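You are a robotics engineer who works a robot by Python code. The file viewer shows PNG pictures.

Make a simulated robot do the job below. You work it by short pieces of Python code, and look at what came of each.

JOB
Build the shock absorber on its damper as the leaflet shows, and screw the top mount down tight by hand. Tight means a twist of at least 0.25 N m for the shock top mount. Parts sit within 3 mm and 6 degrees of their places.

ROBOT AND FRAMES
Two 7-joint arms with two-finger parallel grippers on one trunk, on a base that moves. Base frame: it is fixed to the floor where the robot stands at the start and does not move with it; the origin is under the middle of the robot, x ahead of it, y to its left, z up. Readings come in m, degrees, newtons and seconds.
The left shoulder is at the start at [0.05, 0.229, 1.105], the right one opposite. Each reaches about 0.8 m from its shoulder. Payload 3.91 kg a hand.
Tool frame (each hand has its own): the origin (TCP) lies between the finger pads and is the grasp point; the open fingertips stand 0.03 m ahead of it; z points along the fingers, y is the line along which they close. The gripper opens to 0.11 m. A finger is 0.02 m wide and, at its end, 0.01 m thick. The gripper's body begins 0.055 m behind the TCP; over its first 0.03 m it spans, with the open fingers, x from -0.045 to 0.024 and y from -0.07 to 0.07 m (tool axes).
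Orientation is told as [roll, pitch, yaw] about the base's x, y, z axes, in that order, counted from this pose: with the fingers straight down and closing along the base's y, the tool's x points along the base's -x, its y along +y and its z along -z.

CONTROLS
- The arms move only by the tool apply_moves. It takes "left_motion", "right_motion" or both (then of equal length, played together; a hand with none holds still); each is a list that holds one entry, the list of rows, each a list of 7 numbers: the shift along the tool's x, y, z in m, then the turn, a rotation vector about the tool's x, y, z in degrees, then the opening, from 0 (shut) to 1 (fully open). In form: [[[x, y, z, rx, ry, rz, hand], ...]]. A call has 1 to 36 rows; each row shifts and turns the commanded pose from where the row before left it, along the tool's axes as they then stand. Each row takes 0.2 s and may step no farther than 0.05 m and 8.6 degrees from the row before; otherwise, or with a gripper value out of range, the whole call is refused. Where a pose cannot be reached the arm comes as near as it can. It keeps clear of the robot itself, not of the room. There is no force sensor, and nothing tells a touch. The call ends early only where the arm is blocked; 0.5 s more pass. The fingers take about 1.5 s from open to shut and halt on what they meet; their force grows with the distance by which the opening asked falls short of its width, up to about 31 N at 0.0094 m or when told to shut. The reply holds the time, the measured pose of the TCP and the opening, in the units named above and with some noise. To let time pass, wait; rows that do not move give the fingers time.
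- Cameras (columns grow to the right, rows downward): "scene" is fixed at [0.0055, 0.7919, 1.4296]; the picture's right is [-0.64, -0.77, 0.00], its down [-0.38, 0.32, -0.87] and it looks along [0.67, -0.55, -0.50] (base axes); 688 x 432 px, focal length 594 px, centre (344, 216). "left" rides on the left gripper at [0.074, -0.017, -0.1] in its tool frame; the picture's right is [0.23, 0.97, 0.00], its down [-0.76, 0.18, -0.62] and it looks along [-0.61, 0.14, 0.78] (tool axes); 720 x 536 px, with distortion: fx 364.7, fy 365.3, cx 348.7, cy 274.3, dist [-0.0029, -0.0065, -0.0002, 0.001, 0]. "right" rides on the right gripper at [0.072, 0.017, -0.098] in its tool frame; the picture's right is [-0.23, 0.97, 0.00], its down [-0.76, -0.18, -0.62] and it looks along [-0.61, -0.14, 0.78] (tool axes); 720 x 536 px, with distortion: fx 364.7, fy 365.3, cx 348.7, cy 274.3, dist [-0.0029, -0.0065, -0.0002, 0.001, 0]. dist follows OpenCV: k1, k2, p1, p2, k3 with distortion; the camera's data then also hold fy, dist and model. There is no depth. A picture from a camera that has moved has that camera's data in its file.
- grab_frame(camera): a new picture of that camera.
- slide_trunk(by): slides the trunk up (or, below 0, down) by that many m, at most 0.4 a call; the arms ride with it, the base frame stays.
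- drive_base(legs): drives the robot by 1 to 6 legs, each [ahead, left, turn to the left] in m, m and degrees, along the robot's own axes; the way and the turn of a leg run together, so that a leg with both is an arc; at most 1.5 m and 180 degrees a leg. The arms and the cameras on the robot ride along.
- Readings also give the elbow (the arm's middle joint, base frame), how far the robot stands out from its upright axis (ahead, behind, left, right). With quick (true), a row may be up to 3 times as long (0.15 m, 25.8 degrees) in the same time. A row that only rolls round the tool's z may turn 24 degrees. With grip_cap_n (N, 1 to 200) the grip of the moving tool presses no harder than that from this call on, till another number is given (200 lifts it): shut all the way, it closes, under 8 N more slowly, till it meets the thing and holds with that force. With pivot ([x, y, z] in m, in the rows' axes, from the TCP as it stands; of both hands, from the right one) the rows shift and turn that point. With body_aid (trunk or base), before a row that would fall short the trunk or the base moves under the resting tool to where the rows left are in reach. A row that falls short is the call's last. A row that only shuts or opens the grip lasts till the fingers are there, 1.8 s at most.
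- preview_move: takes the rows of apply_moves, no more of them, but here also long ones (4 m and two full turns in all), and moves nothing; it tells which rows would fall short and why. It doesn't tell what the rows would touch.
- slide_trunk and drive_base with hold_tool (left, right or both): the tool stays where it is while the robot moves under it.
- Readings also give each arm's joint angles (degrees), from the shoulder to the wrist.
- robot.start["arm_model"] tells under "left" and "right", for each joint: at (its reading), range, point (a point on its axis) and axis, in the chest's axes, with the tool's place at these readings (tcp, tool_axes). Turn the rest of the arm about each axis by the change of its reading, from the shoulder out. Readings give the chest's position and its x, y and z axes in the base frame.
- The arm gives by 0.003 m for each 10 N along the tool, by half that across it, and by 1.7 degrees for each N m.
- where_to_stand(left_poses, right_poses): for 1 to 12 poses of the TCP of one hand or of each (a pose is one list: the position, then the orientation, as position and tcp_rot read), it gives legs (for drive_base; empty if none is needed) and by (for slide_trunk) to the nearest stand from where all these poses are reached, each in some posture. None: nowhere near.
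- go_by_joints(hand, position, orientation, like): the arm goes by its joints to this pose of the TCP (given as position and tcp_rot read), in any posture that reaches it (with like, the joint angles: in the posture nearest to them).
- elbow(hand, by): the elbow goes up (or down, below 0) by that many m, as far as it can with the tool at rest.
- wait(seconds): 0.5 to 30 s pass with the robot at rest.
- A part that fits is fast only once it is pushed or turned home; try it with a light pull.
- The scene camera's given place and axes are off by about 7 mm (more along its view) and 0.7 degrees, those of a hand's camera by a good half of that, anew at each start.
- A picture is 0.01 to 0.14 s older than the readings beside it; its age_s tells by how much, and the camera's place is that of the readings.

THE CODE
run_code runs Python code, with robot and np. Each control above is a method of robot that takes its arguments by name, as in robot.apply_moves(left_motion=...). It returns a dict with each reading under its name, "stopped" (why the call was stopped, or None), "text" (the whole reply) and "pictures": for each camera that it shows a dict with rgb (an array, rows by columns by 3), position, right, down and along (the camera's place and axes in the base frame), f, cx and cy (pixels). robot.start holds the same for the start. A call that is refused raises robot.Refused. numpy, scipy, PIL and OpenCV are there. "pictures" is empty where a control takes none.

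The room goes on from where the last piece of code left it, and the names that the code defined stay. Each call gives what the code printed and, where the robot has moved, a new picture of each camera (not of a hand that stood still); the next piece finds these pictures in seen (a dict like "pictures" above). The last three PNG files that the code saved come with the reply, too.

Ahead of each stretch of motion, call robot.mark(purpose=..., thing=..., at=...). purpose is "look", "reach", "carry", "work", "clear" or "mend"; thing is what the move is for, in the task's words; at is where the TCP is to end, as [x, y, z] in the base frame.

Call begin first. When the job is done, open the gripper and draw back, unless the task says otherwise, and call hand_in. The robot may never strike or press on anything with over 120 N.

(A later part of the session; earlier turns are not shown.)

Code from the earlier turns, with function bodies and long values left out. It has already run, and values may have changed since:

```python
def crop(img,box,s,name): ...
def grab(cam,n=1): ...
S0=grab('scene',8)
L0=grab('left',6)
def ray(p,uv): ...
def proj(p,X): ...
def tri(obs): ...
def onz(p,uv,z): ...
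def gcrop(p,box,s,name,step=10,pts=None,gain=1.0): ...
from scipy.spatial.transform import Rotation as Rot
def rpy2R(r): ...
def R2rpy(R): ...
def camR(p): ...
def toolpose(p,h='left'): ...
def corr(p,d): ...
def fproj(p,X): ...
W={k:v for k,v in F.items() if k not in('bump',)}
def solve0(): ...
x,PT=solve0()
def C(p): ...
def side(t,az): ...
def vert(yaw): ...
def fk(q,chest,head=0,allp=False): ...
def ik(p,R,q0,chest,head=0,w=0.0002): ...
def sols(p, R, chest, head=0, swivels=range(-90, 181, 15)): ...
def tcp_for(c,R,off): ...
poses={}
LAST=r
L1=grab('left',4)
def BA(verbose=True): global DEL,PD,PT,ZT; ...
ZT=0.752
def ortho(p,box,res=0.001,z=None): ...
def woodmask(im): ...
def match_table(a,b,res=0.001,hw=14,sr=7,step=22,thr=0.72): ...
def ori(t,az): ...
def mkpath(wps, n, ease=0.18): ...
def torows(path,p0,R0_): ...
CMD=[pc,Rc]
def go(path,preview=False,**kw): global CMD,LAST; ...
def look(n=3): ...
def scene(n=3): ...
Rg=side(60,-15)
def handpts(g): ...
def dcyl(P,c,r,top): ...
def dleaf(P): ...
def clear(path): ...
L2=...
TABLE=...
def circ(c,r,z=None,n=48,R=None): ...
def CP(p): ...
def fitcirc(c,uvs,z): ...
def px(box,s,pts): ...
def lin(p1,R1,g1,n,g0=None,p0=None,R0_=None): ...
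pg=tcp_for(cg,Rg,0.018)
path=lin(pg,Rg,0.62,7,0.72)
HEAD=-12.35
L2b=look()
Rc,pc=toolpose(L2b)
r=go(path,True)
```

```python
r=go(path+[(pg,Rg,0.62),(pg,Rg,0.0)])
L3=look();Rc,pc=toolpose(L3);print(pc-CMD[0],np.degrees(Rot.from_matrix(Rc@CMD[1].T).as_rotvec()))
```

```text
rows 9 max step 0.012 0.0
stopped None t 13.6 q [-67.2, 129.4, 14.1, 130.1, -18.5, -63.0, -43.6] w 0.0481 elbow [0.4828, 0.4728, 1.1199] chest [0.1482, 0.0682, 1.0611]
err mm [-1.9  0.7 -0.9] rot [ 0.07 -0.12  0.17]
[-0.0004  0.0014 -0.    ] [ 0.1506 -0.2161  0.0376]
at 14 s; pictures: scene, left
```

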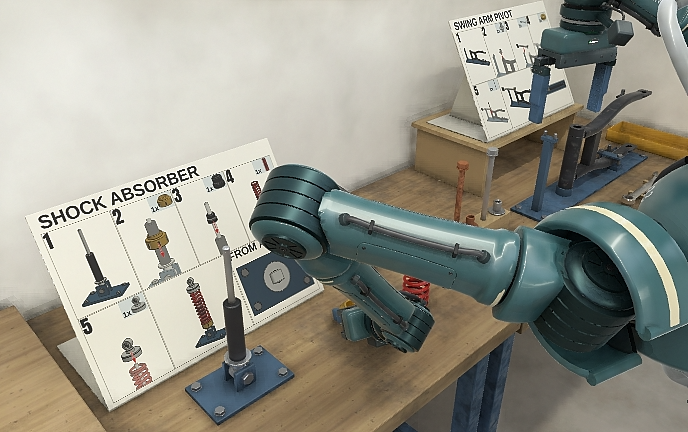

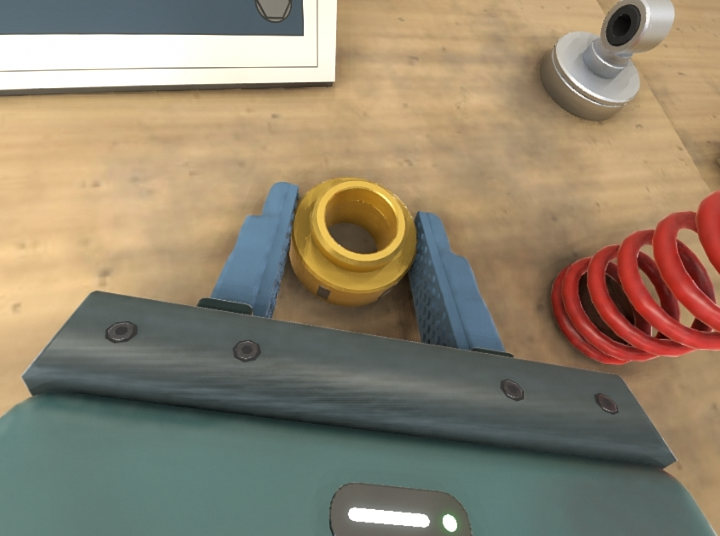

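```python
W['lf_corner'].append((L3,(335.2,82.3)))
m=match_table(L2,L3,step=14);print(len(m));TABLE+=m
m=match_table(L0,L3,step=16);print(len(m));TABLE+=m
BA()
c3=CP(L3)
gcrop(L3,(275,165,435,320),7,'a.png',10,pts=np.r_[fproj(c3,circ(PT['collar'],0.0135)),fproj(c3,circ(PT['collar'],0.025,0.777)),fproj(c3,circ(PT['collar'],0.025,ZT))])
```

```text
74
16
rms/max [(0.89, 2.4), (0.54, 2.3), (0.38, 10.1), (0.54, 1.9)]
[[-0.0069 -0.0085  0.0169  0.0073 -0.0045 -0.01  ]
 [-0.0014  0.0005 -0.003  -0.0025 -0.0087 -0.0017]
 [ 0.0002 -0.0024 -0.0077 -0.0015 -0.0022 -0.0011]] 
left sd [0.0002 0.0004 0.0007 0.0011 0.0011 0.0015] 
 [ 0.0222 -0.0618  0.0251  0.0457  0.0093  0.0298  0.7576] zt sd 0.000908138621852958
b_near_r [0.6078 0.4256 0.7691] [1.  0.7 1.4]
b_near_l [0.5992 0.5392 0.7699] [1.2 0.8 1.7]
b_far_r [0.6715 0.4302 0.7693] [0.8 0.6 1.3]
b_far_l [0.6632 0.5436 0.769 ] [1.3 0.8 1.7]
tip [0.6357 0.4855 1.0045] [0.6 0.6 0.9]
bodytop [0.6357 0.4851 0.9141] [0.7 0.6 1.2]
collar [0.6498 0.248  0.7874] [0.7 0.6 1.3]
springtop [0.6078 0.1367 0.9179] [1.9 1.8 2.4]
tcorner [0.4695 0.0018 0.7534] [1.4 1.  2.1]
bump [0.9142 0.156  0.7814] [2.4 1.7 2.8]
at 14 s; pictures: a.png
```

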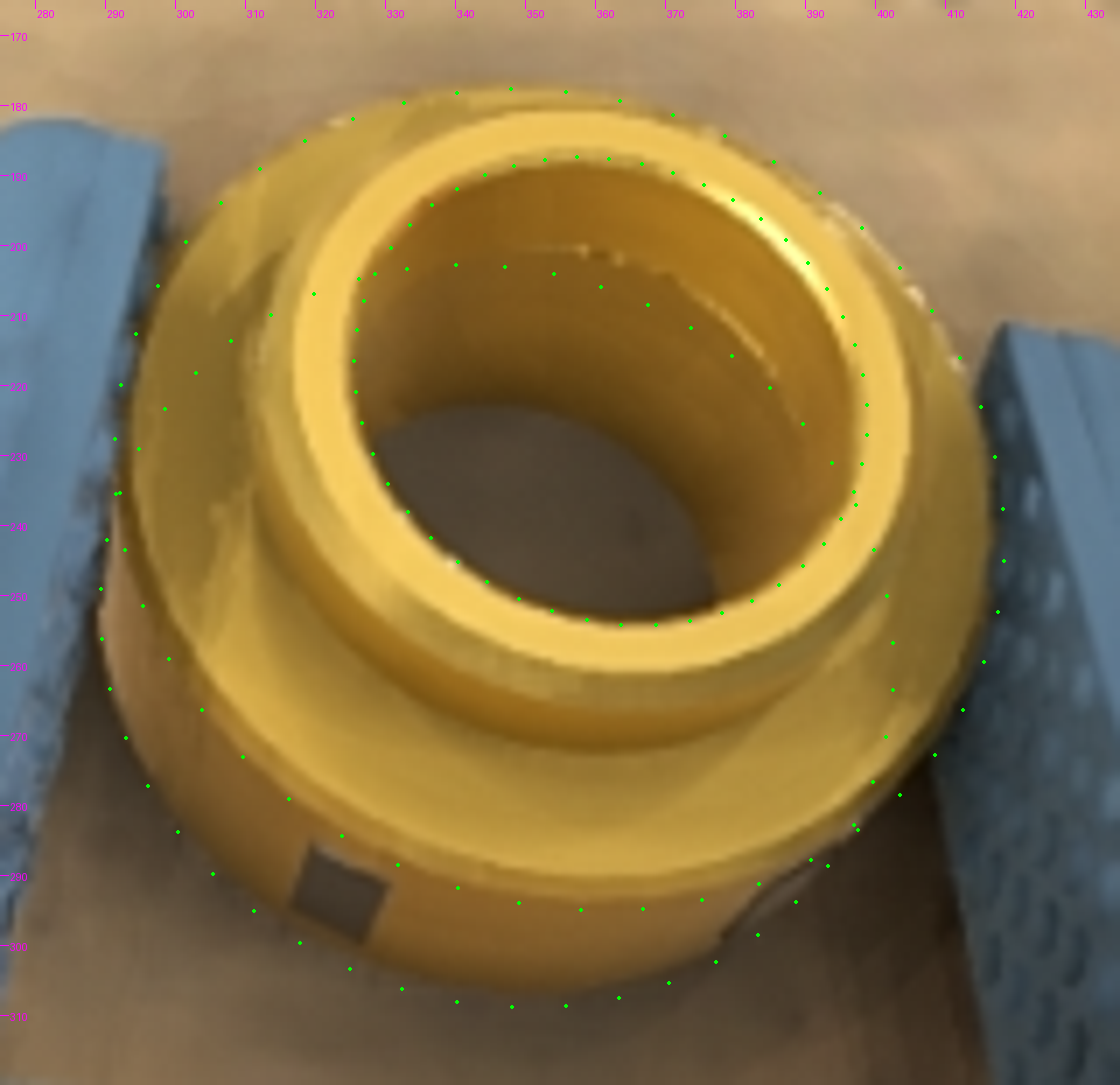

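```python
b=(275,165)
bo=fitcirc(c3,px(b,7,[(348,350),(400,230),(560,163),(700,195),(810,290),(856,420),(800,555),(635,625),(480,585),(385,485)]),PT['collar'][2]);print('bore',bo)
print('outer',fitcirc(c3,px(b,7,[(128,430),(200,230),(340,122),(500,87),(840,207),(992,520),(860,805),(590,902),(340,825),(195,660)]),0.7776))
print('foot',fitcirc(c3,px(b,7,[(98,620),(140,760),(230,880),(370,962),(540,992),(690,962)]),ZT))
print('borefoot',fitcirc(c3,px(b,7,[(372,440),(420,415),(500,403),(590,428),(665,490),(715,595)]),ZT))
n1=onz(c3,px(b,7,[(352,862)])[0],0.775);cc=np.r_[bo[0][:2],PT['collar'][2]]
print('notch az',np.degrees(np.arctan2(*(n1-cc)[1::-1])),np.linalg.norm((n1-cc)[:2]))
Rt,pt=toolpose(L3)
HOLD=Rt.T@(cc-pt);HAX=Rt.T@np.array([0,0,1.]);print(HOLD,HAX)
def tcp_hold(c,R): return np.array(c,float)-R@HOLD
Rd=side(60,4);AXIS=np.array([0.6357,0.4853])
top=np.r_[AXIS,1.0045+0.03+0.015]
path=mkpath([(0,CMD[0],60,-15,0),(0.2,CMD[0]+[0.003,0.012,0.07],60,-14,0),(0.62,[0.628,0.36,0.99],60,-6,0),(0.85,tcp_hold(top,Rd)+[0,-0.035,0.008],60,2,0),(1,tcp_hold(top,Rd),60,4,0)],17)
print(clear(path));print([(p+R@HOLD).round(3) for p,R,g in path[8:]])
r=go(path,True)
```

```text
bore (array([0.6497, 0.2485, 0.0133]), np.float64(0.00019))
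outer (array([0.65  , 0.2481, 0.0245]), np.float64(0.00049))
foot (array([0.651 , 0.2478, 0.0253]), np.float64(0.00014))
borefoot (array([0.6513, 0.2478, 0.0133]), np.float64(0.00017))
notch az 145.7806313420377 0.02479680587144382
[0.0103 0.0002 0.012 ] [ 0.8675 -0.0035 -0.4974]
{'spring': 0.036, 'rod': 0.018, 'body': 0.091, 'mount': 0.149, 'rust': 0.278, 'leaf': 0.075, 'table': 0.011}
[array([0.646, 0.332, 0.967]), array([0.644, 0.353, 0.987]), array([0.642, 0.376, 1.01 ]), array([0.639, 0.405, 1.034]), array([0.636, 0.434, 1.053]), array([0.636, 0.456, 1.057]), array([0.636, 0.472, 1.056]), array([0.636, 0.481, 1.052]), array([0.636, 0.485, 1.049])]
rows 17 max step 0.038 2.7
every row is in reach
at 14 s; pictures: scene
```

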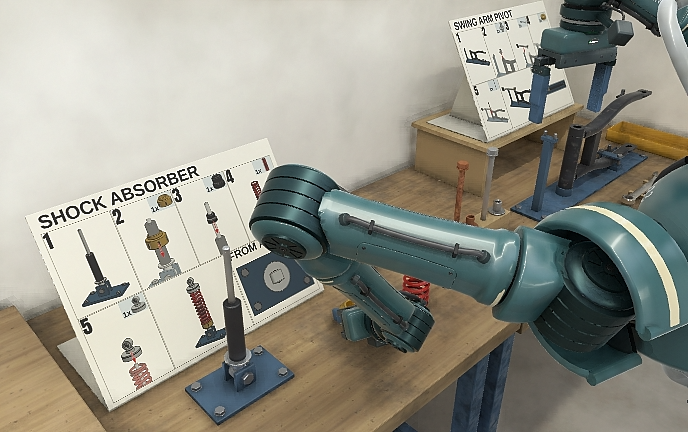

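```python
Rd=side(60,-6)
path=mkpath([(0,CMD[0],60,-15,0),(0.17,CMD[0]+[0.003,0.012,0.07],60,-14.5,0),(0.5,[0.63,0.36,0.99],60,-10,0),(0.68,tcp_hold(top,Rd)+[0,-0.04,0.008],60,-7,0),(0.82,tcp_hold(top,Rd),60,-6,0),(1,tcp_hold(np.r_[AXIS,0.992],Rd),60,-6,0)],23)
print([(p+R@HOLD).round(3) for p,R,g in path[11:]])
r=go(path,True)
if 'every row' in r['text']:
    robot.mark(purpose='carry',thing='gold spring collar',at=[float(v) for v in tcp_hold(np.r_[AXIS,0.83],Rd)])
    r=go(path);L4=look();S4=scene();Rc,pc=toolpose(L4);print(pc-CMD[0],np.degrees(Rot.from_matrix(Rc@CMD[1].T).as_rotvec()))
    c4=CP(L4);gcrop(L4,(275,145,435,340),6,'a.png',10,pts=np.r_[fproj(c4,circ(pc+Rc@HOLD,0.0133)),fproj(c4,circ(PT['tip'],0.004,n=16))])
```

```text
[array([0.644, 0.368, 1.003]), array([0.641, 0.393, 1.027]), array([0.637, 0.42 , 1.048]), array([0.636, 0.443, 1.057]), array([0.636, 0.462, 1.056]), array([0.636, 0.479, 1.053]), array([0.636, 0.485, 1.049]), array([0.636, 0.485, 1.04 ]), array([0.636, 0.485, 1.024]), array([0.636, 0.485, 1.01 ]), array([0.636, 0.485, 0.998]), array([0.636, 0.485, 0.992])]
rows 23 max step 0.0348 0.9
every row is in reach
rows 23 max step 0.0348 0.9
stopped stopped in row 23 (left hand): the arm was blocked; the commanded pose is now the measured one t 18.7 q [36.8, 135.5, -57.0, 127.1, -13.2, -4.7, -51.9] w 0.0 elbow [0.1794, 0.5313, 1.2362] chest [0.148, 0.0676, 1.061]
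err mm [ 2.3  5.6 36.6] rot [ 0.7  -5.53  0.57]
time_s: 18.7
left_position: [0.6226, 0.4927, 1.0257]
left_tcp_rot: [-3.0, 65.4, 171.9]
left_width: 0.0
left_joint angles: [36.8, 135.5, -57.0, 127.1, -13.2, -4.7, -51.9]
left_elbow: [0.1794, 0.5313, 1.2362]
right_position: [0.4853, -0.0351, 1.1457]
right_tcp_rot: [0.0, 0.1, -12.4]
right_width: 0.11
right_joint angles: [116.0, 15.8, -68.9, 91.5, -61.5, 115.1, -93.0]
right_elbow: [0.3945, -0.2875, 1.1986]
left joints allow a turn about the tool's z of: [190.0, -330.0]
trunk travel left (down, up): [-0.283, 0.22]
robot x, y, heading: [0.1475, 0.0698, -12.4]
stands out: [0.405, 0.295, 0.565, 0.361]
chest position: [0.148, 0.0676, 1.061]
chest axes: [[0.9768, -0.2139, 0.0004], [0.2139, 0.9768, 0.0004], [-0.0004, -0.0003, 1.0]]
stopped in row 23 (left hand): the arm was blocked; the commanded pose is now the measured one
[0.0025 0.0072 0.0367] [ 0.6681 -5.4668  0.7369]
at 19 s; pictures: scene, left, a.png
```

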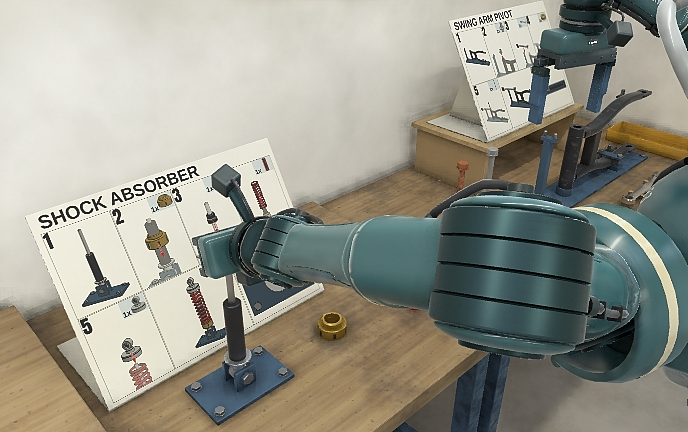

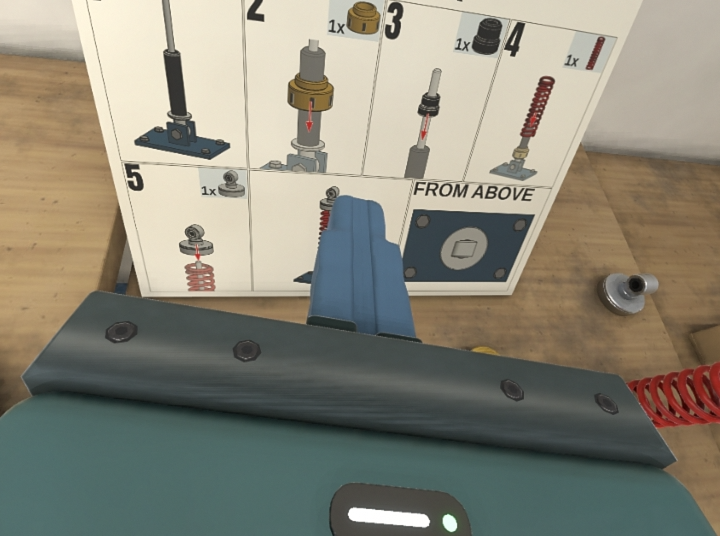

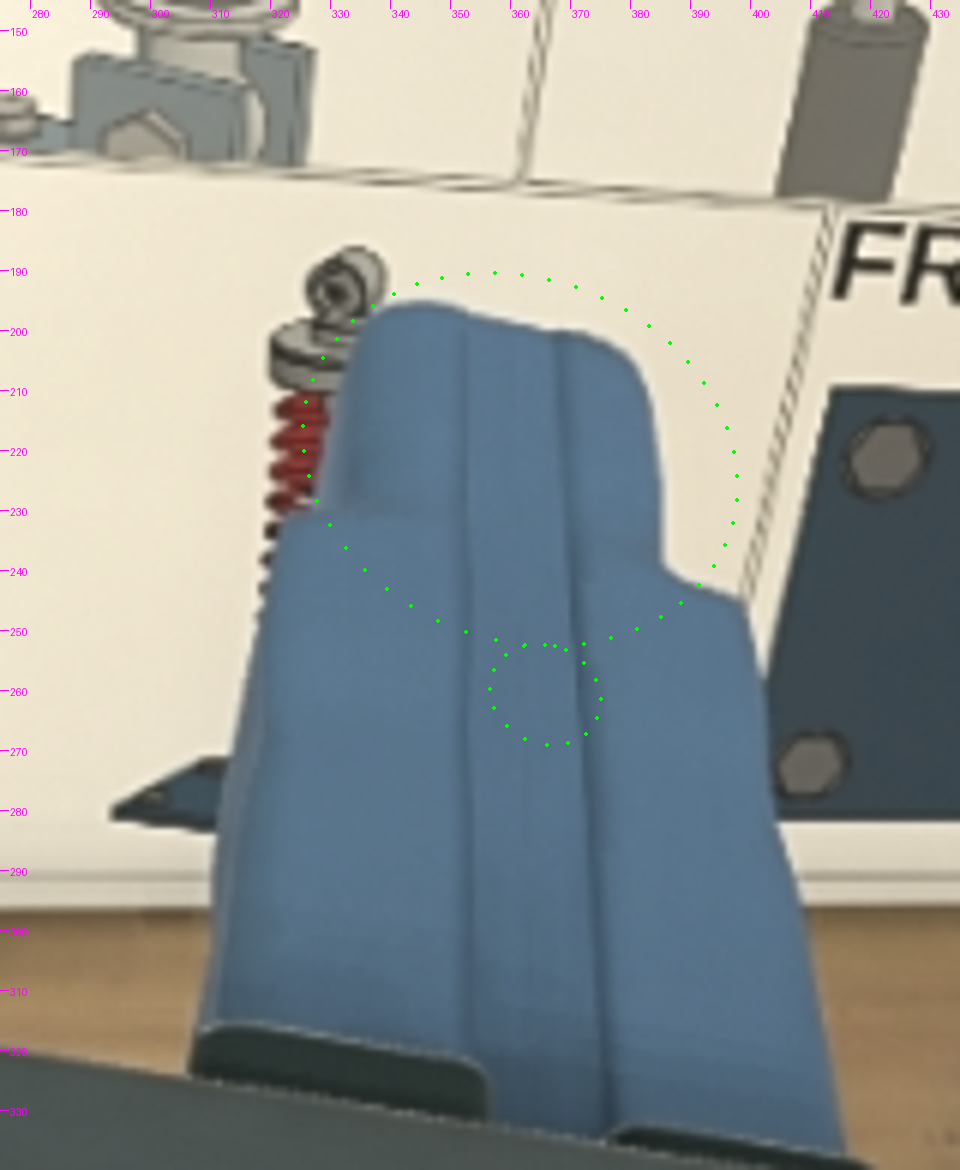

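```python
S4=scene(6);R4=grab('right',3);R4['cam']='right'
gcrop(S4,(170,150,400,430),4.5,'a.png',20)
gcrop(S4,(500,0,688,130),6,'b.png',20)
gcrop(R4,(480,0,720,240),4,'c.png',20)
print(onz(C(S4),(332,317.5),0.7874),onz(C(S0),(354,304.4),0.7874))
print(np.abs(S4['rgb'][290:425,185:295].astype(int)-S0['rgb'][290:425,185:295]).mean())
```

```text
[0.6455 0.3001 0.7874] [0.6495 0.2482 0.7874]
3.5934904601571267
at 19 s; pictures: a.png, b.png, c.png
```

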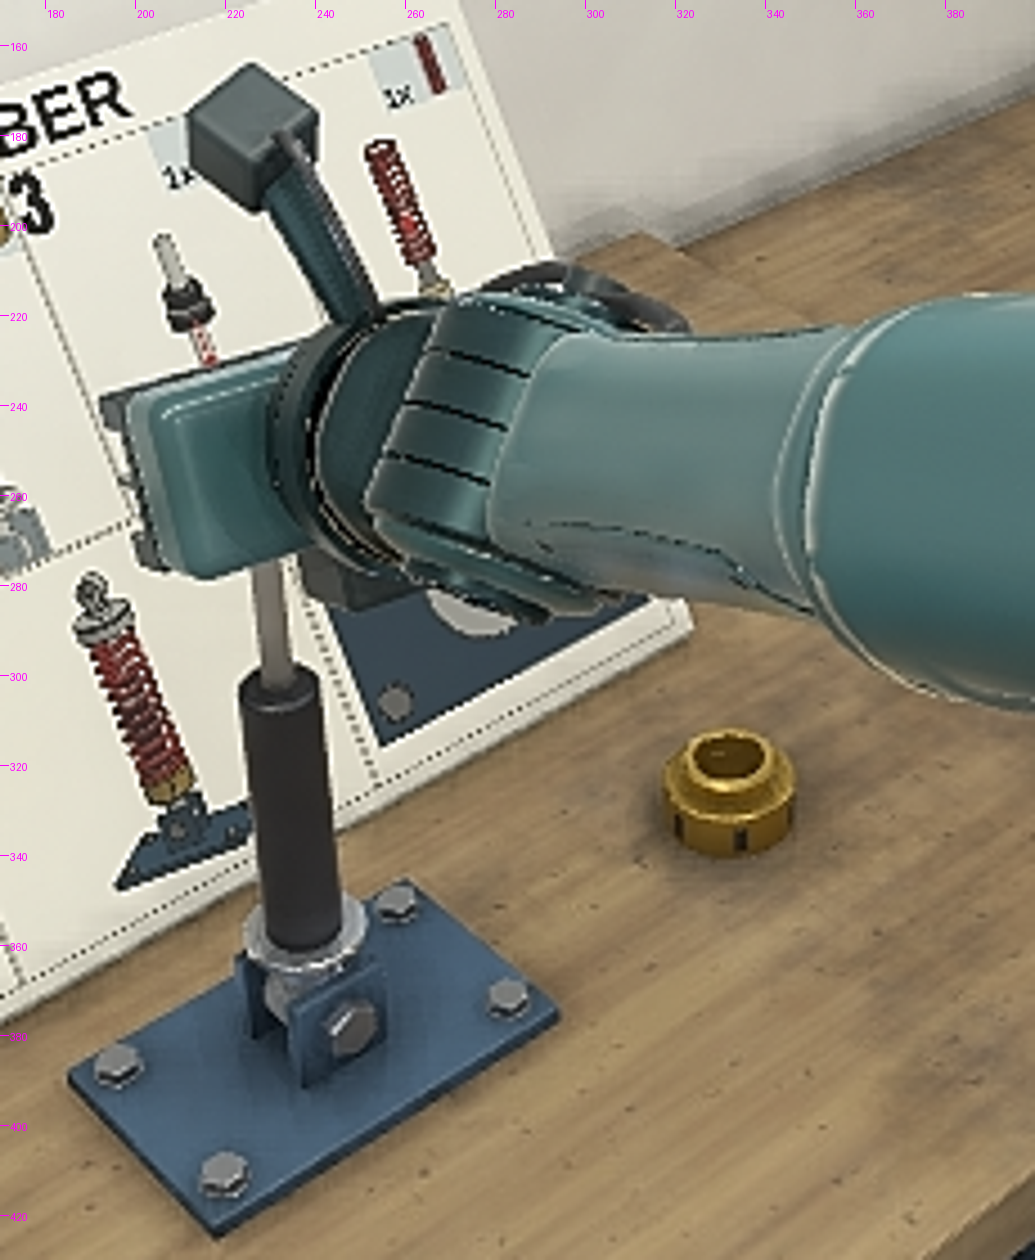

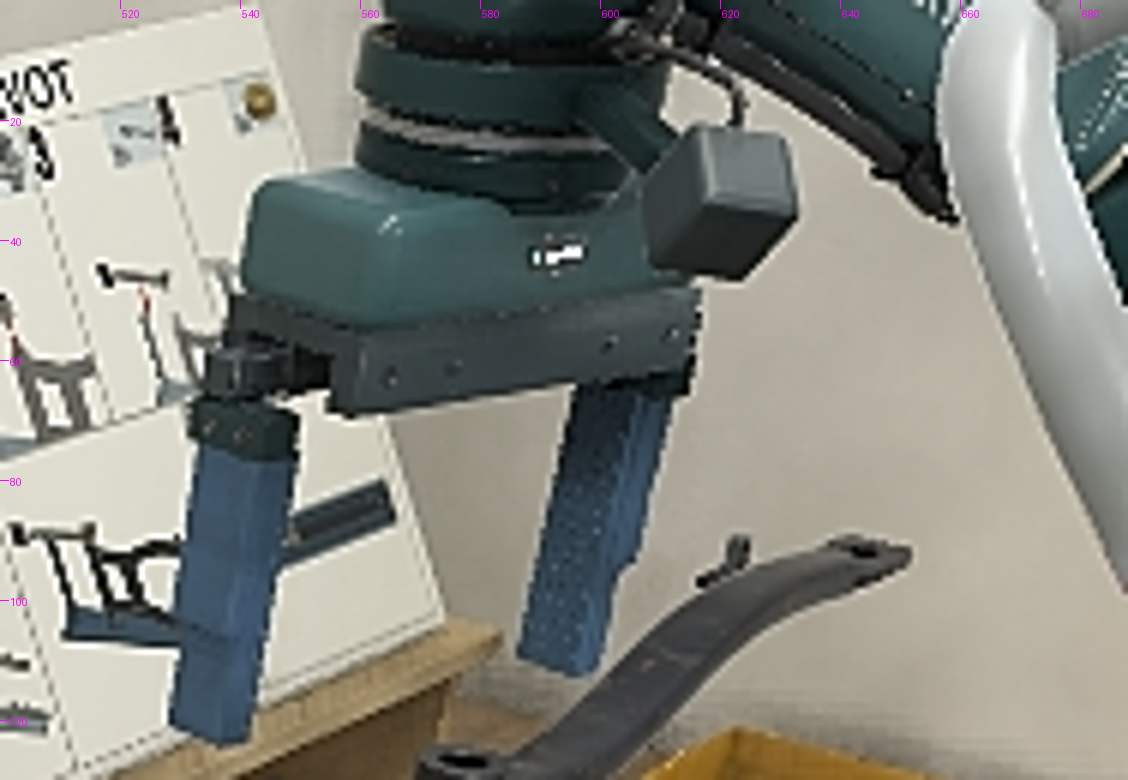

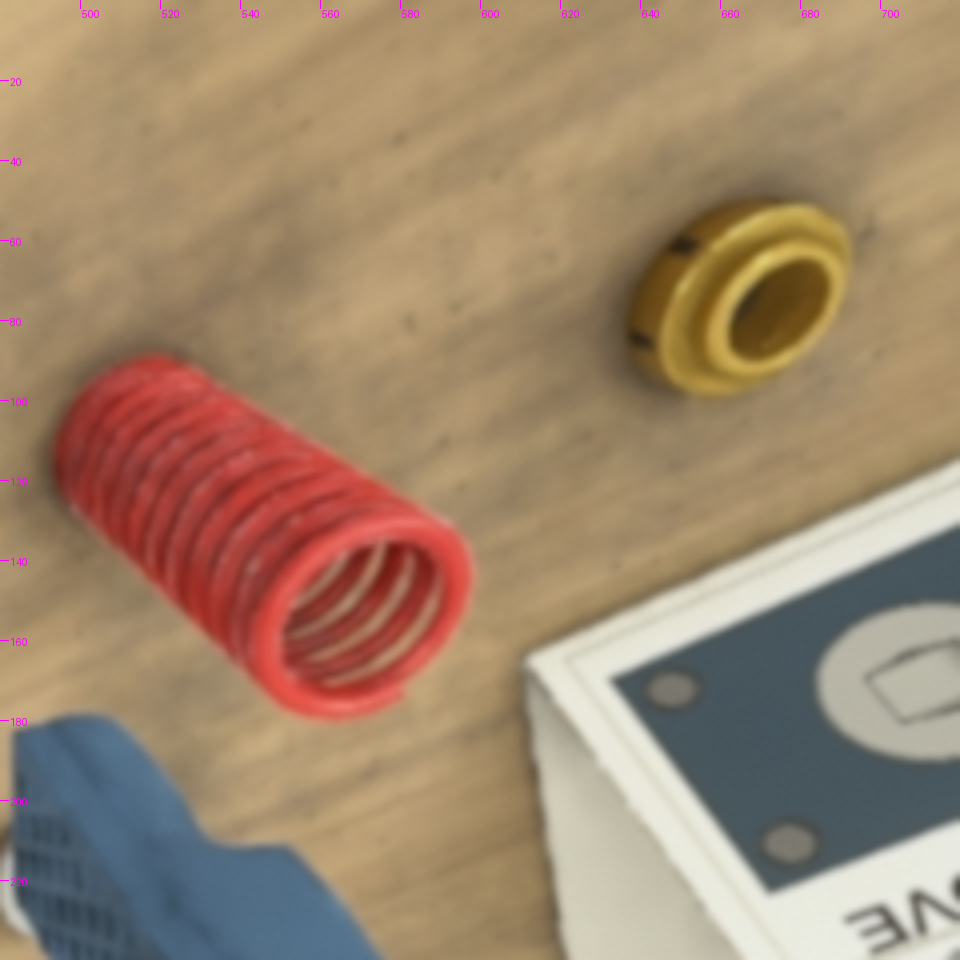

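```python
Rc,pc=toolpose(L4);CMD=[pc.copy(),Rc.copy()]
def on_toolplane(c,uv,Rt,pt,ax,val):
    o,d=ray(c,uv);o=Rt.T@(o-pt);d=Rt.T@d;return o+d*(val-o[ax])/d[ax]
for uv in [(237,279.5),(248,285.5),(262,281.5)]: print(on_toolplane(C(S4),uv,Rc,pc,0,-0.045))
for uv in [(201,276),(216,278.5)]: print(on_toolplane(C(S4),uv,Rc,pc,0,-0.024))
R4c=C(R4)
COL=tri([(C(S4),(331.7,317.4)),(R4c,(675.3,77))]);print(COL)
ch=np.array([.148,.068,1.061])
Rg=side(68,-6)
for k,(p,R) in {'p1':(np.array([.615,.40,1.05]),side(66,-6)),'pre':(np.array([.60,.305,.83]),Rg),'g':(np.array([.636,.30,.778]),Rg),'hi':(np.array([.625,.485,1.045]),Rg),'lo':(np.array([.625,.485,.825]),Rg)}.items():
    d,rs=sols(p,R,ch,HEAD,range(45,151,15));print(k,round(d,3));last=None
    for sw,q,m,E in rs:
        if q[5]<0 and (last is None or abs(q-last).max()>1): print('  ',sw,q.round(),round(m),E.round(2));last=q
```

```text
[-0.045  -0.0088 -0.0416]
[-0.045  -0.0149 -0.0919]
[-0.045   0.0013 -0.0957]
[-0.024  -0.0555 -0.0588]
[-0.024  -0.0517 -0.1001]
(array([0.6464, 0.2991, 0.7856]), [1.0, 1.0])
p1 0.249
   45 [ 168.  123. -129.  140.   58.  -79. -154.] 2 [0.28 0.55 0.91]
   60 [ 143.  115. -113.  140.   60.  -67. -146.] 4 [0.25 0.58 0.96]
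   75 [ 110.  113.  -88.  140.   61.  -55. -138.] 4 [0.22 0.59 1.03]
   90 [  77.  116.  -64.  140.   59.  -42. -129.] 4 [0.19 0.59 1.1 ]
   105 [  54.  124.  -49.  140.   53.  -30. -115.] 4 [0.18 0.57 1.17]
   120 [ 38. 134. -43. 140.  36. -20. -91.] 4 [0.19 0.53 1.23]
   135 [ 25. 144. -40. 140.  -3. -16. -46.] 3 [0.2  0.49 1.29]
pre 0.244
   45 [ -29.   32.    9.  141.    1.  -47. -146.] 3 [0.17 0.47 0.82]
   60 [ -32.   46.    5.  141.   -8.  -48. -126.] 3 [0.2  0.52 0.87]
   75 [ -33.   59.    1.  141.  -15.  -51. -108.] 3 [0.24 0.56 0.92]
   90 [-31.  73.  -7. 141. -21. -56. -91.] 3 [0.28 0.58 0.97]
   105 [  7.  86. -50. 141. -24. -61. -76.] 3 [0.33 0.58 1.03]
   135 [-55. 116.   1. 141. -26. -74. -48.] 3 [0.43 0.53 1.12]
   150 [-56. 130.  -4. 141. -25. -80. -34.] 3 [0.47 0.48 1.16]
g 0.304
   45 [ -23.   33.    1.  128.   -6.  -40. -140.] 16 [0.2  0.46 0.81]
   60 [ -22.   46.   -6.  128.  -15.  -43. -120.] 16 [0.23 0.51 0.85]
   75 [ -18.   59.  -16.  128.  -22.  -47. -101.] 16 [0.27 0.54 0.9 ]
   90 [ -4.  71. -36. 128. -26. -53. -85.] 16 [0.32 0.56 0.95]
   105 [ 40.  78. -86. 128. -28. -59. -71.] 16 [0.36 0.56 1.  ]
   120 [  89.   72. -140.  128.  -28.  -66.  -57.] 7 [0.41 0.54 1.04]
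hi 0.307
   45 [ 155.  126. -115.  127.   68.  -68. -171.] 1 [0.24 0.55 0.91]
   60 [ 132.  122. -103.  127.   71.  -55. -166.] 6 [0.2  0.57 0.96]
   75 [ 106.  120.  -88.  127.   74.  -42. -160.] 12 [0.17 0.58 1.02]
   90 [  81.  122.  -73.  127.   76.  -29. -154.] 17 [0.16 0.58 1.09]
   105 [  60.  128.  -63.  127.   73.  -16. -144.] 17 [0.16 0.56 1.16]
   120 [ 42. 134. -56. 127.  27.  -4. -92.] 13 [0.17 0.54 1.22]
   135 [ 27. 142. -54. 127. -69. -12.  11.] 5 [0.19 0.5  1.27]
lo 0.344
   75 [ 130.  134. -140.  119.   47.  -20. -168.] 4 [0.15 0.54 0.92]
   90 [ 117.  124. -138.  119.   16.  -13. -129.] 9 [0.17 0.57 0.97]
   105 [  98.  115. -129.  119.  -30.  -15.  -73.] 18 [0.19 0.59 1.03]
   120 [  68.  109. -109.  119.  -52.  -24.  -43.] 25 [0.23 0.59 1.09]
   135 [ 27. 108. -78. 119. -58. -35. -28.] 25 [0.28 0.58 1.13]
   150 [ -6. 113. -55. 119. -59. -46. -17.] 25 [0.33 0.56 1.17]
at 19 s; pictures: none, as the robot has not moved
```

```python
Rg=side(67,-6);cg=np.array([0.6460,0.2995,0.7745]);pg=tcp_for(cg,Rg,0.010)
print(R2rpy(CMD[1]))
P1=np.array([0.645,0.375,1.04])
path=lin(CMD[0]+[0,-0.004,0.018],CMD[1],0.05,2,0)
path+=lin(P1,side(66,-5),0.68,6,0.05,path[-1][0],path[-1][1])
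print(clear(path[1:]))
r=go(path,True)
if 'every row' in r['text']:
    robot.mark(purpose='mend',thing='gold spring collar',at=[float(v) for v in pg])
    r=go(path);L5=look()
    qa=np.array(r['left_joint angles']);ch=np.array(r['chest position'])
    pre=pg+[-0.01,0.001,0.055]
    d,rs=sols(pre,Rg,ch,HEAD,range(70,111,10))
    for sw,q,m,E in rs:
        if q[5]<0:
            pp=[(*fk(qa+(q-qa)*u,ch,HEAD),0.68) for u in np.linspace(0,1,11)]
            print(sw,q.round(),clear(pp),pp[5][0])
```

```text
[ -2.8768  65.3482 172.1788]
{'spring': 0.183, 'rod': 0.018, 'body': 0.107, 'mount': 0.311, 'rust': 0.392, 'leaf': 0.173, 'table': 0.261}
rows 8 max step 0.0239 0.3
every row is in reach
rows 8 max step 0.0239 0.3
stopped None t 20.7 q [13.5, 141.2, -28.9, 137.9, 6.0, -23.7, -49.6] w 0.0747 elbow [0.25, 0.4872, 1.2953] chest [0.149, 0.0686, 1.063]
err mm [ 0.2 -4.3 -1.9] rot [ 0.33  0.87 -0.15]
70 [ -23.   58.   -3.  137.   -8.  -52. -114.] {'spring': 0.064, 'rod': 0.059, 'body': 0.084, 'mount': 0.154, 'rust': 0.284, 'leaf': 0.091, 'table': 0.055} [0.6554 0.2833 0.9267]
80 [ -21.   67.   -9.  137.  -12.  -54. -103.] {'spring': 0.071, 'rod': 0.057, 'body': 0.077, 'mount': 0.161, 'rust': 0.296, 'leaf': 0.091, 'table': 0.055} [0.6556 0.298  0.9256]
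90 [-14.  76. -20. 137. -15. -56. -92.] {'spring': 0.078, 'rod': 0.054, 'body': 0.066, 'mount': 0.169, 'rust': 0.313, 'leaf': 0.091, 'table': 0.055} [0.6557 0.3209 0.9274]
100 [ 17.  83. -54. 137. -17. -59. -81.] {'spring': 0.078, 'rod': 0.031, 'body': 0.043, 'mount': 0.17, 'rust': 0.314, 'leaf': 0.091, 'table': 0.055} [0.6501 0.376  0.9342]
110 [  96.   82. -137.  137.  -19.  -62.  -70.] {'spring': 0.078, 'rod': -0.004, 'body': -0.012, 'mount': 0.17, 'rust': 0.314, 'leaf': 0.091, 'table': 0.054} [0.6218 0.4408 0.9105]
at 21 s; pictures: scene, left
```

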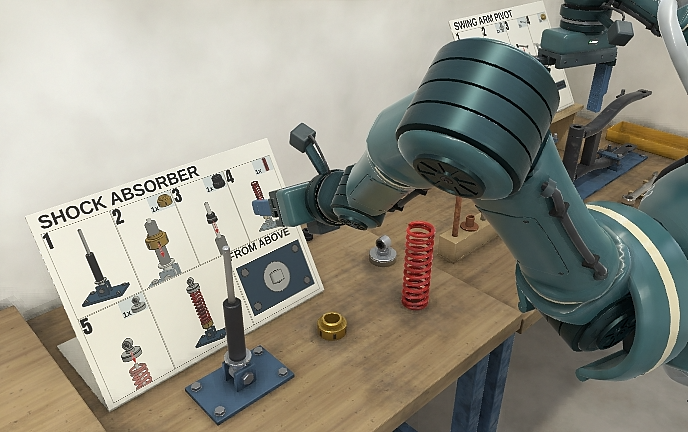

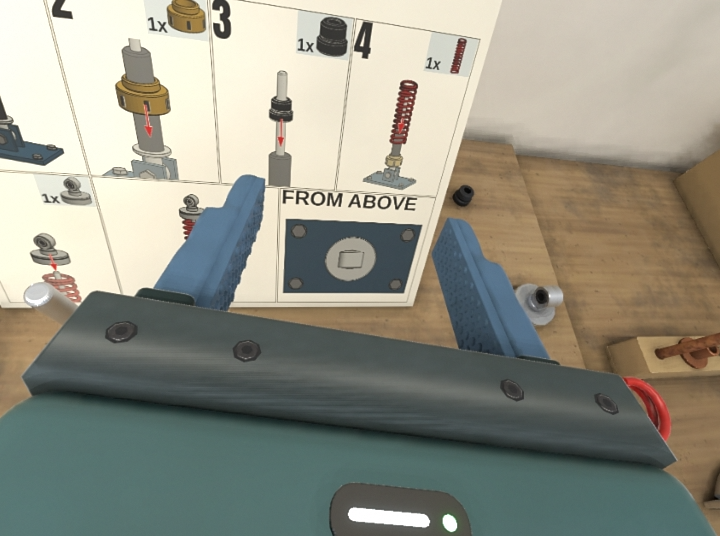

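```python
print('tip pred',fproj(C(L5),PT['tip']),'bump',fproj(C(L5),PT['bump']))
def gobj(p,R,like):
    global CMD,LAST
    r=robot.go_by_joints(hand='left',position=[float(v) for v in p],orientation=[float(v) for v in R2rpy(R)],like=[float(v) for v in like]);LAST=r
    CMD=[np.array(p,float),R]
    print('stopped',r['stopped'],'t',r['time_s'],'q',r['left_joint angles'],'w',r['left_width'],'elbow',r['left_elbow'],'chest',r['chest position'])
    return r
def perr(L):
    Rc,pc=toolpose(L);e=(pc-CMD[0]);print('cam-based err mm',(e*1000).round(1),'rot',np.degrees(Rot.from_matrix(Rc@CMD[1].T).as_rotvec()).round(2));return Rc,pc
r=gobj(pre,Rg,[-17,73,-15,137,-14,-55,-96]);L6=look();perr(L6)
gcrop(L5,(10,265,90,335),10,'a.png',10)
gcrop(L5,(440,170,490,220),14,'b.png',10)
```

```text
tip pred [[ 37.5709 295.8225]] bump [[467.6519 191.5732]]
stopped None t 23.6 q [-16.4, 73.6, -16.2, 136.8, -13.8, -55.2, -94.7] w 0.0747 elbow [0.3035, 0.5711, 0.9677] chest [0.149, 0.0687, 1.0632]
cam-based err mm [0.7 0.2 1.2] rot [ 0.19 -0.11 -0.05]
at 24 s; pictures: scene, left, a.png, b.png
```

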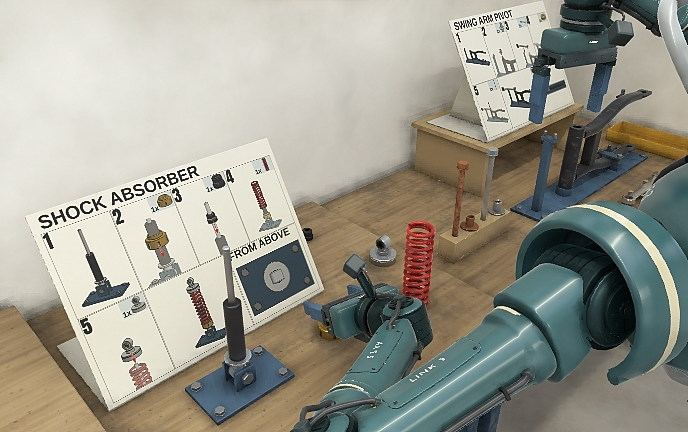

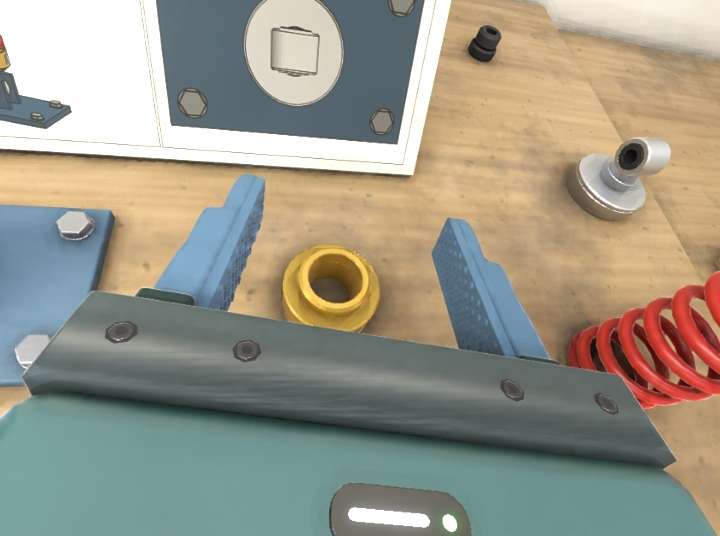

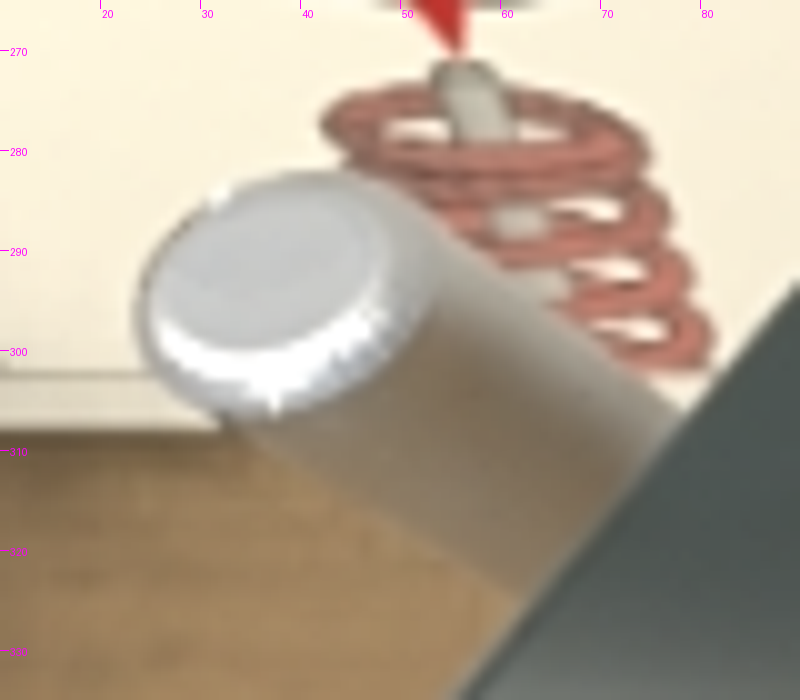

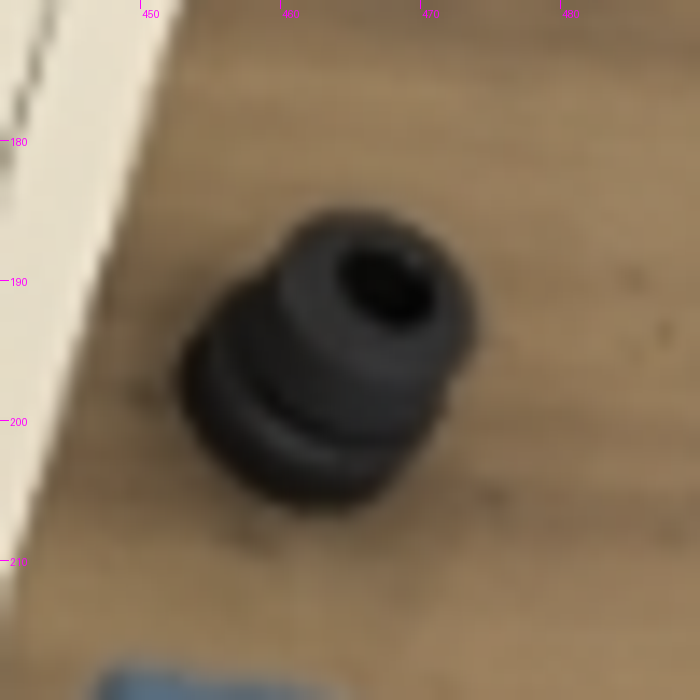

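```python
gcrop(L6,(270,230,395,345),9,'a.png',10)
gcrop(L6,(360,0,520,190),6,'b.png',10)
gcrop(L6,(40,70,230,250),6,'c.png',10)
```

```text
at 24 s; pictures: a.png, b.png, c.png
```

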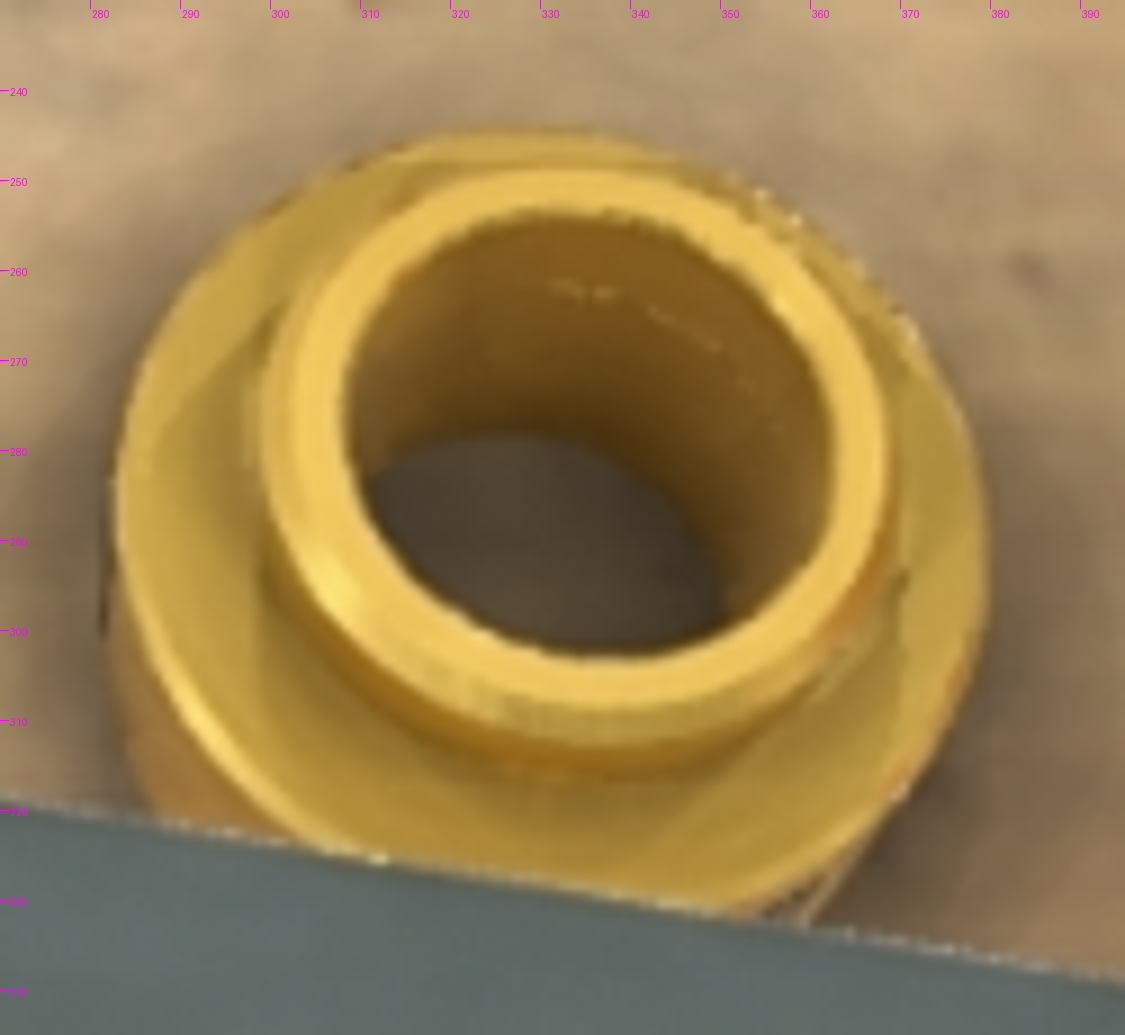

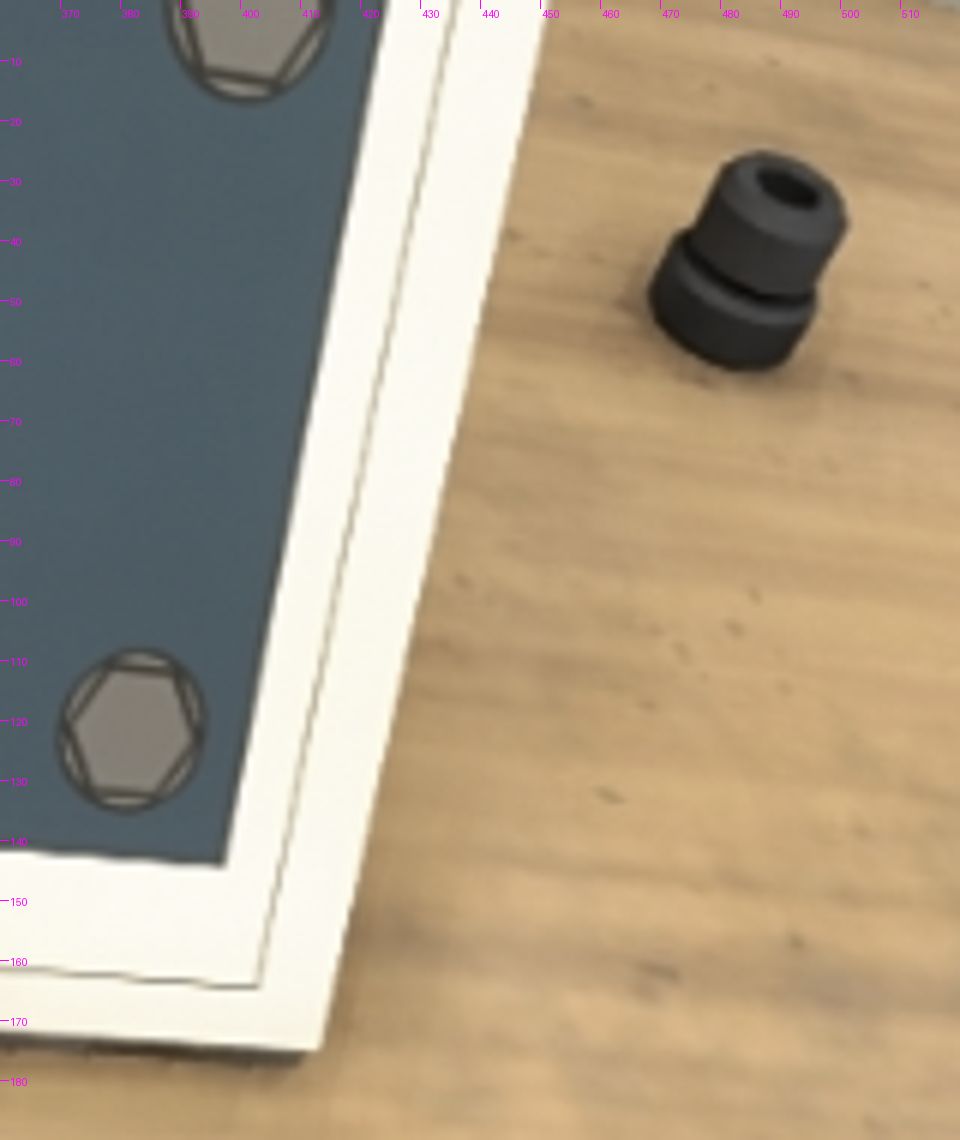

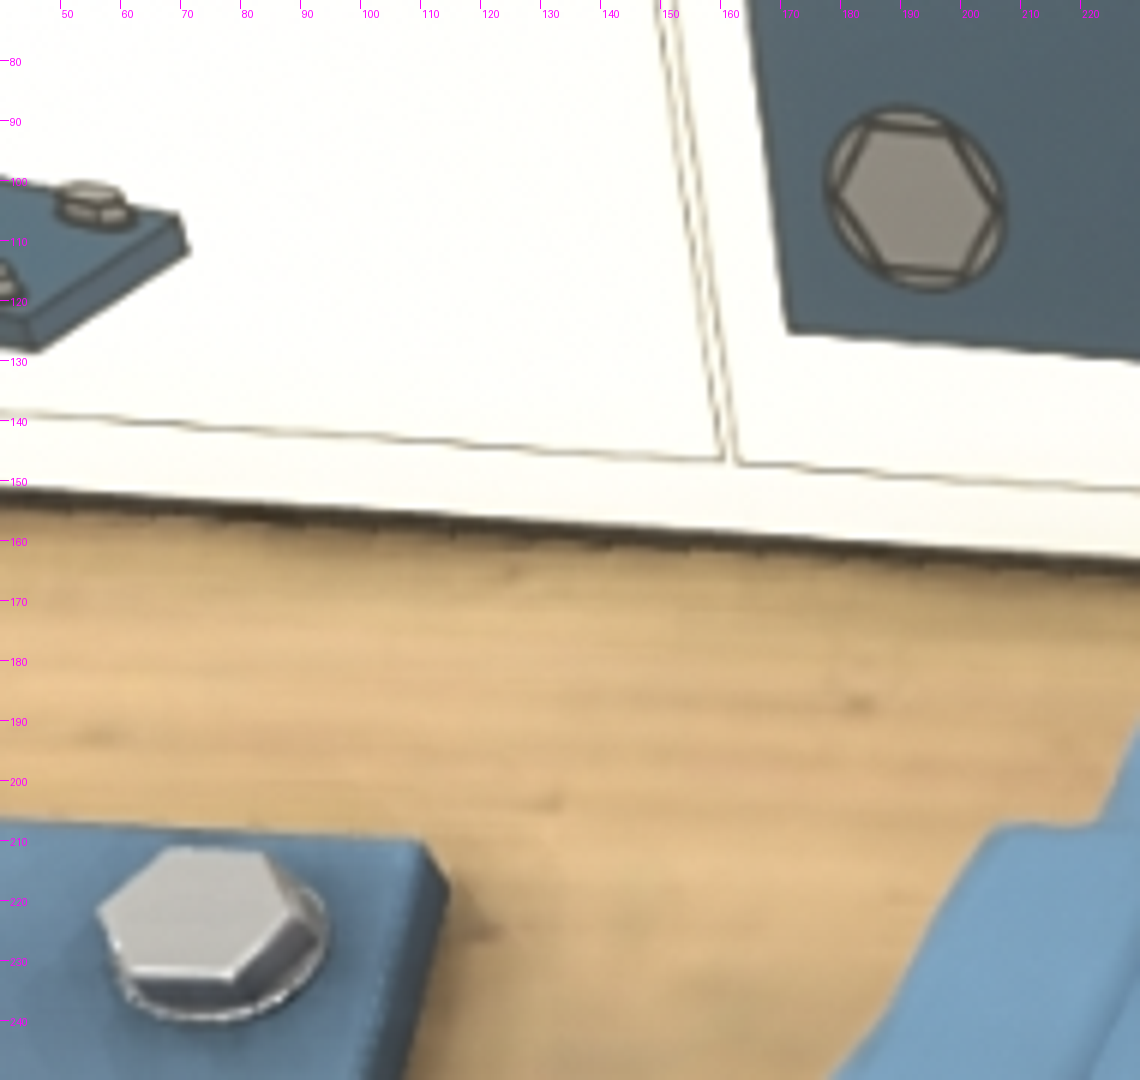

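```python
W['tip'].append((L5,(36.3,291.5)));W['bump']+=[(L5,(467.6,190.3)),(L6,(491.2,31.2))]
W['lf_corner']+=[(L6,(413.3,175.0))];W['lb1'].append((L6,(381.9,121.9)));W['lb3'].append((L6,(192.7,103.2)));W['b_far_r'].append((L6,(72.3,221.8)))
W['collar2']=[(S0,(331.7,317.4)),(L6,(335.4,277.7))]
def rebuild(pairs):
    global TABLE
    TABLE=[]
    for a,b,kw in pairs:
        m=match_table(a,b,**kw)
        d=np.array([onz(C(a),o[0][1],ZT)-onz(C(b),o[1][1],ZT) for o in m]).reshape(-1,3)[:,:2]
        if len(m)==0: continue
        ok=np.linalg.norm(d-np.median(d,0),axis=1)<0.0012
        m=[o for o,k in zip(m,ok) if k]
        if len(m)>50: m=[m[i] for i in np.linspace(0,len(m)-1,50).astype(int)]
        print(len(m),(np.median(d,0)*1000).round(1),end='; ');TABLE+=m
    print()
PAIRS=[(L0,L1,{}),(L0,S0,dict(thr=.65)),(L0,L2,dict(step=16)),(L1,L2,dict(step=16)),(L2,L3,dict(step=14)),(L0,L3,dict(step=16)),(L1,L6,dict(step=14)),(L3,L6,dict(step=14)),(L5,L6,dict(step=14)),(L1,L5,dict(step=14))]
rebuild(PAIRS);BA()
c6=CP(L6);b=(270,230)
bo=fitcirc(c6,px(b,9,[(345,420),(395,290),(560,213),(700,250),(800,345),(836,460),(775,595),(610,658),(470,620),(385,540)]),PT['collar'][2]);print('bore',bo)
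for i in PD: print((PD[i]*1000).round(1))
```

```text
24 [0.1 0.7]; 50 [0.1 0.5]; 15 [0.2 1.3]; 50 [-0.1  0.2]; 50 [-0.2 -0.4]; 16 [-0.2  0. ]; 50 [-2.   0.6]; 50 [-1.6  1. ]; 20 [-1.7  0.4]; 3 [-1.8  0.4]; 
rms/max [(0.91, 2.8), (0.61, 2.4), (0.13, 1.5), (0.57, 2.0)]
[[-0.0072 -0.0097  0.0163  0.0067 -0.004  -0.0092]
 [-0.0013  0.0011 -0.0037 -0.0022 -0.0091 -0.0005]
 [ 0.0001 -0.0018 -0.0084 -0.0004 -0.0015 -0.0001]] 
left sd [0.0002 0.0003 0.0008 0.0007 0.0007 0.0014] 
 [ 0.0223 -0.0627  0.025   0.0456  0.0093  0.0293  0.7586] zt sd 0.0007934272232827213
b_near_r [0.6074 0.4259 0.7706] [1.  0.6 1.3]
b_near_l [0.599  0.5394 0.7709] [1.2 0.7 1.6]
b_far_r [0.6712 0.4305 0.7721] [0.7 0.6 1.2]
b_far_l [0.6631 0.5437 0.7701] [1.3 0.7 1.7]
tip [0.6357 0.4856 1.0059] [0.6 0.5 1. ]
bodytop [0.6355 0.4852 0.9152] [0.7 0.6 1.2]
collar [0.6494 0.2481 0.7883] [0.7 0.5 1.3]
springtop [0.6074 0.137  0.9188] [1.9 1.8 2.4]
tcorner [0.4689 0.0025 0.7545] [1.3 0.9 1.9]
bump [0.9151 0.1558 0.781 ] [1.6 0.9 1.2]
collar2 [0.6431 0.3014 0.7901] [1.2 0.5 2.1]
bore (array([0.644 , 0.3008, 0.0133]), np.float64(0.00015))
[ 0.   0.1 -0.4  0.1 -0.5  0.2]
[ 0.   0.1  0.  -0.2  0.2  0.1]
[-0.  -0.1  0.1  0.1  0.5 -0.5]
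[ 0.   0.2  0.3 -0.6 -0.2  0.8]
[-0.   0.5  0.1 -0.2 -0.2 -0.2]
[-0.6 -0.1 -0.8  0.8 -0.1  1.2]
[ 0.3 -0.4  0.1 -0.2  0.5 -1.6]
at 24 s; pictures: none, as the robot has not moved
```

```python
for i in range(6):
    r=robot.grab_frame(camera='left');p=r['pictures']['left'];print(r.get('time_s'),r.get('left_position'),r.get('left_tcp_rot'),p['position'],p['along'],toolpose(p)[1])
print(r['text'])
print(fk(np.array(LAST['left_joint angles']),np.array(LAST['chest position']),HEAD)[0],LAST['left_position'],CMD[0],LAST['robot x, y, heading'],LAST['chest axes'])
```

```text
None None None [0.5663 0.325  0.9413] [ 0.466  -0.1899 -0.8642] [0.6276 0.3017 0.8346]
None None None [0.5663 0.325  0.9413] [ 0.466  -0.1899 -0.8642] [0.6276 0.3017 0.8346]
None None None [0.5663 0.325  0.9413] [ 0.466  -0.1899 -0.8642] [0.6276 0.3017 0.8346]
None None None [0.5663 0.325  0.9413] [ 0.466  -0.1899 -0.8642] [0.6276 0.3017 0.8346]
None None None [0.5663 0.325  0.9413] [ 0.466  -0.1899 -0.8642] [0.6276 0.3017 0.8346]
None None None [0.5663 0.325  0.9413] [ 0.466  -0.1899 -0.8642] [0.6276 0.3017 0.8346]
taken
[0.6281 0.3015 0.8339] [0.628, 0.3014, 0.8342] [0.6268 0.3015 0.8334] [0.1473, 0.0696, -12.4] [[0.9768, -0.2141, 0.0], [0.2141, 0.9768, 0.0], [0.0, 0.0, 1.0]]
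at 24 s; pictures: none, as the robot has not moved
```

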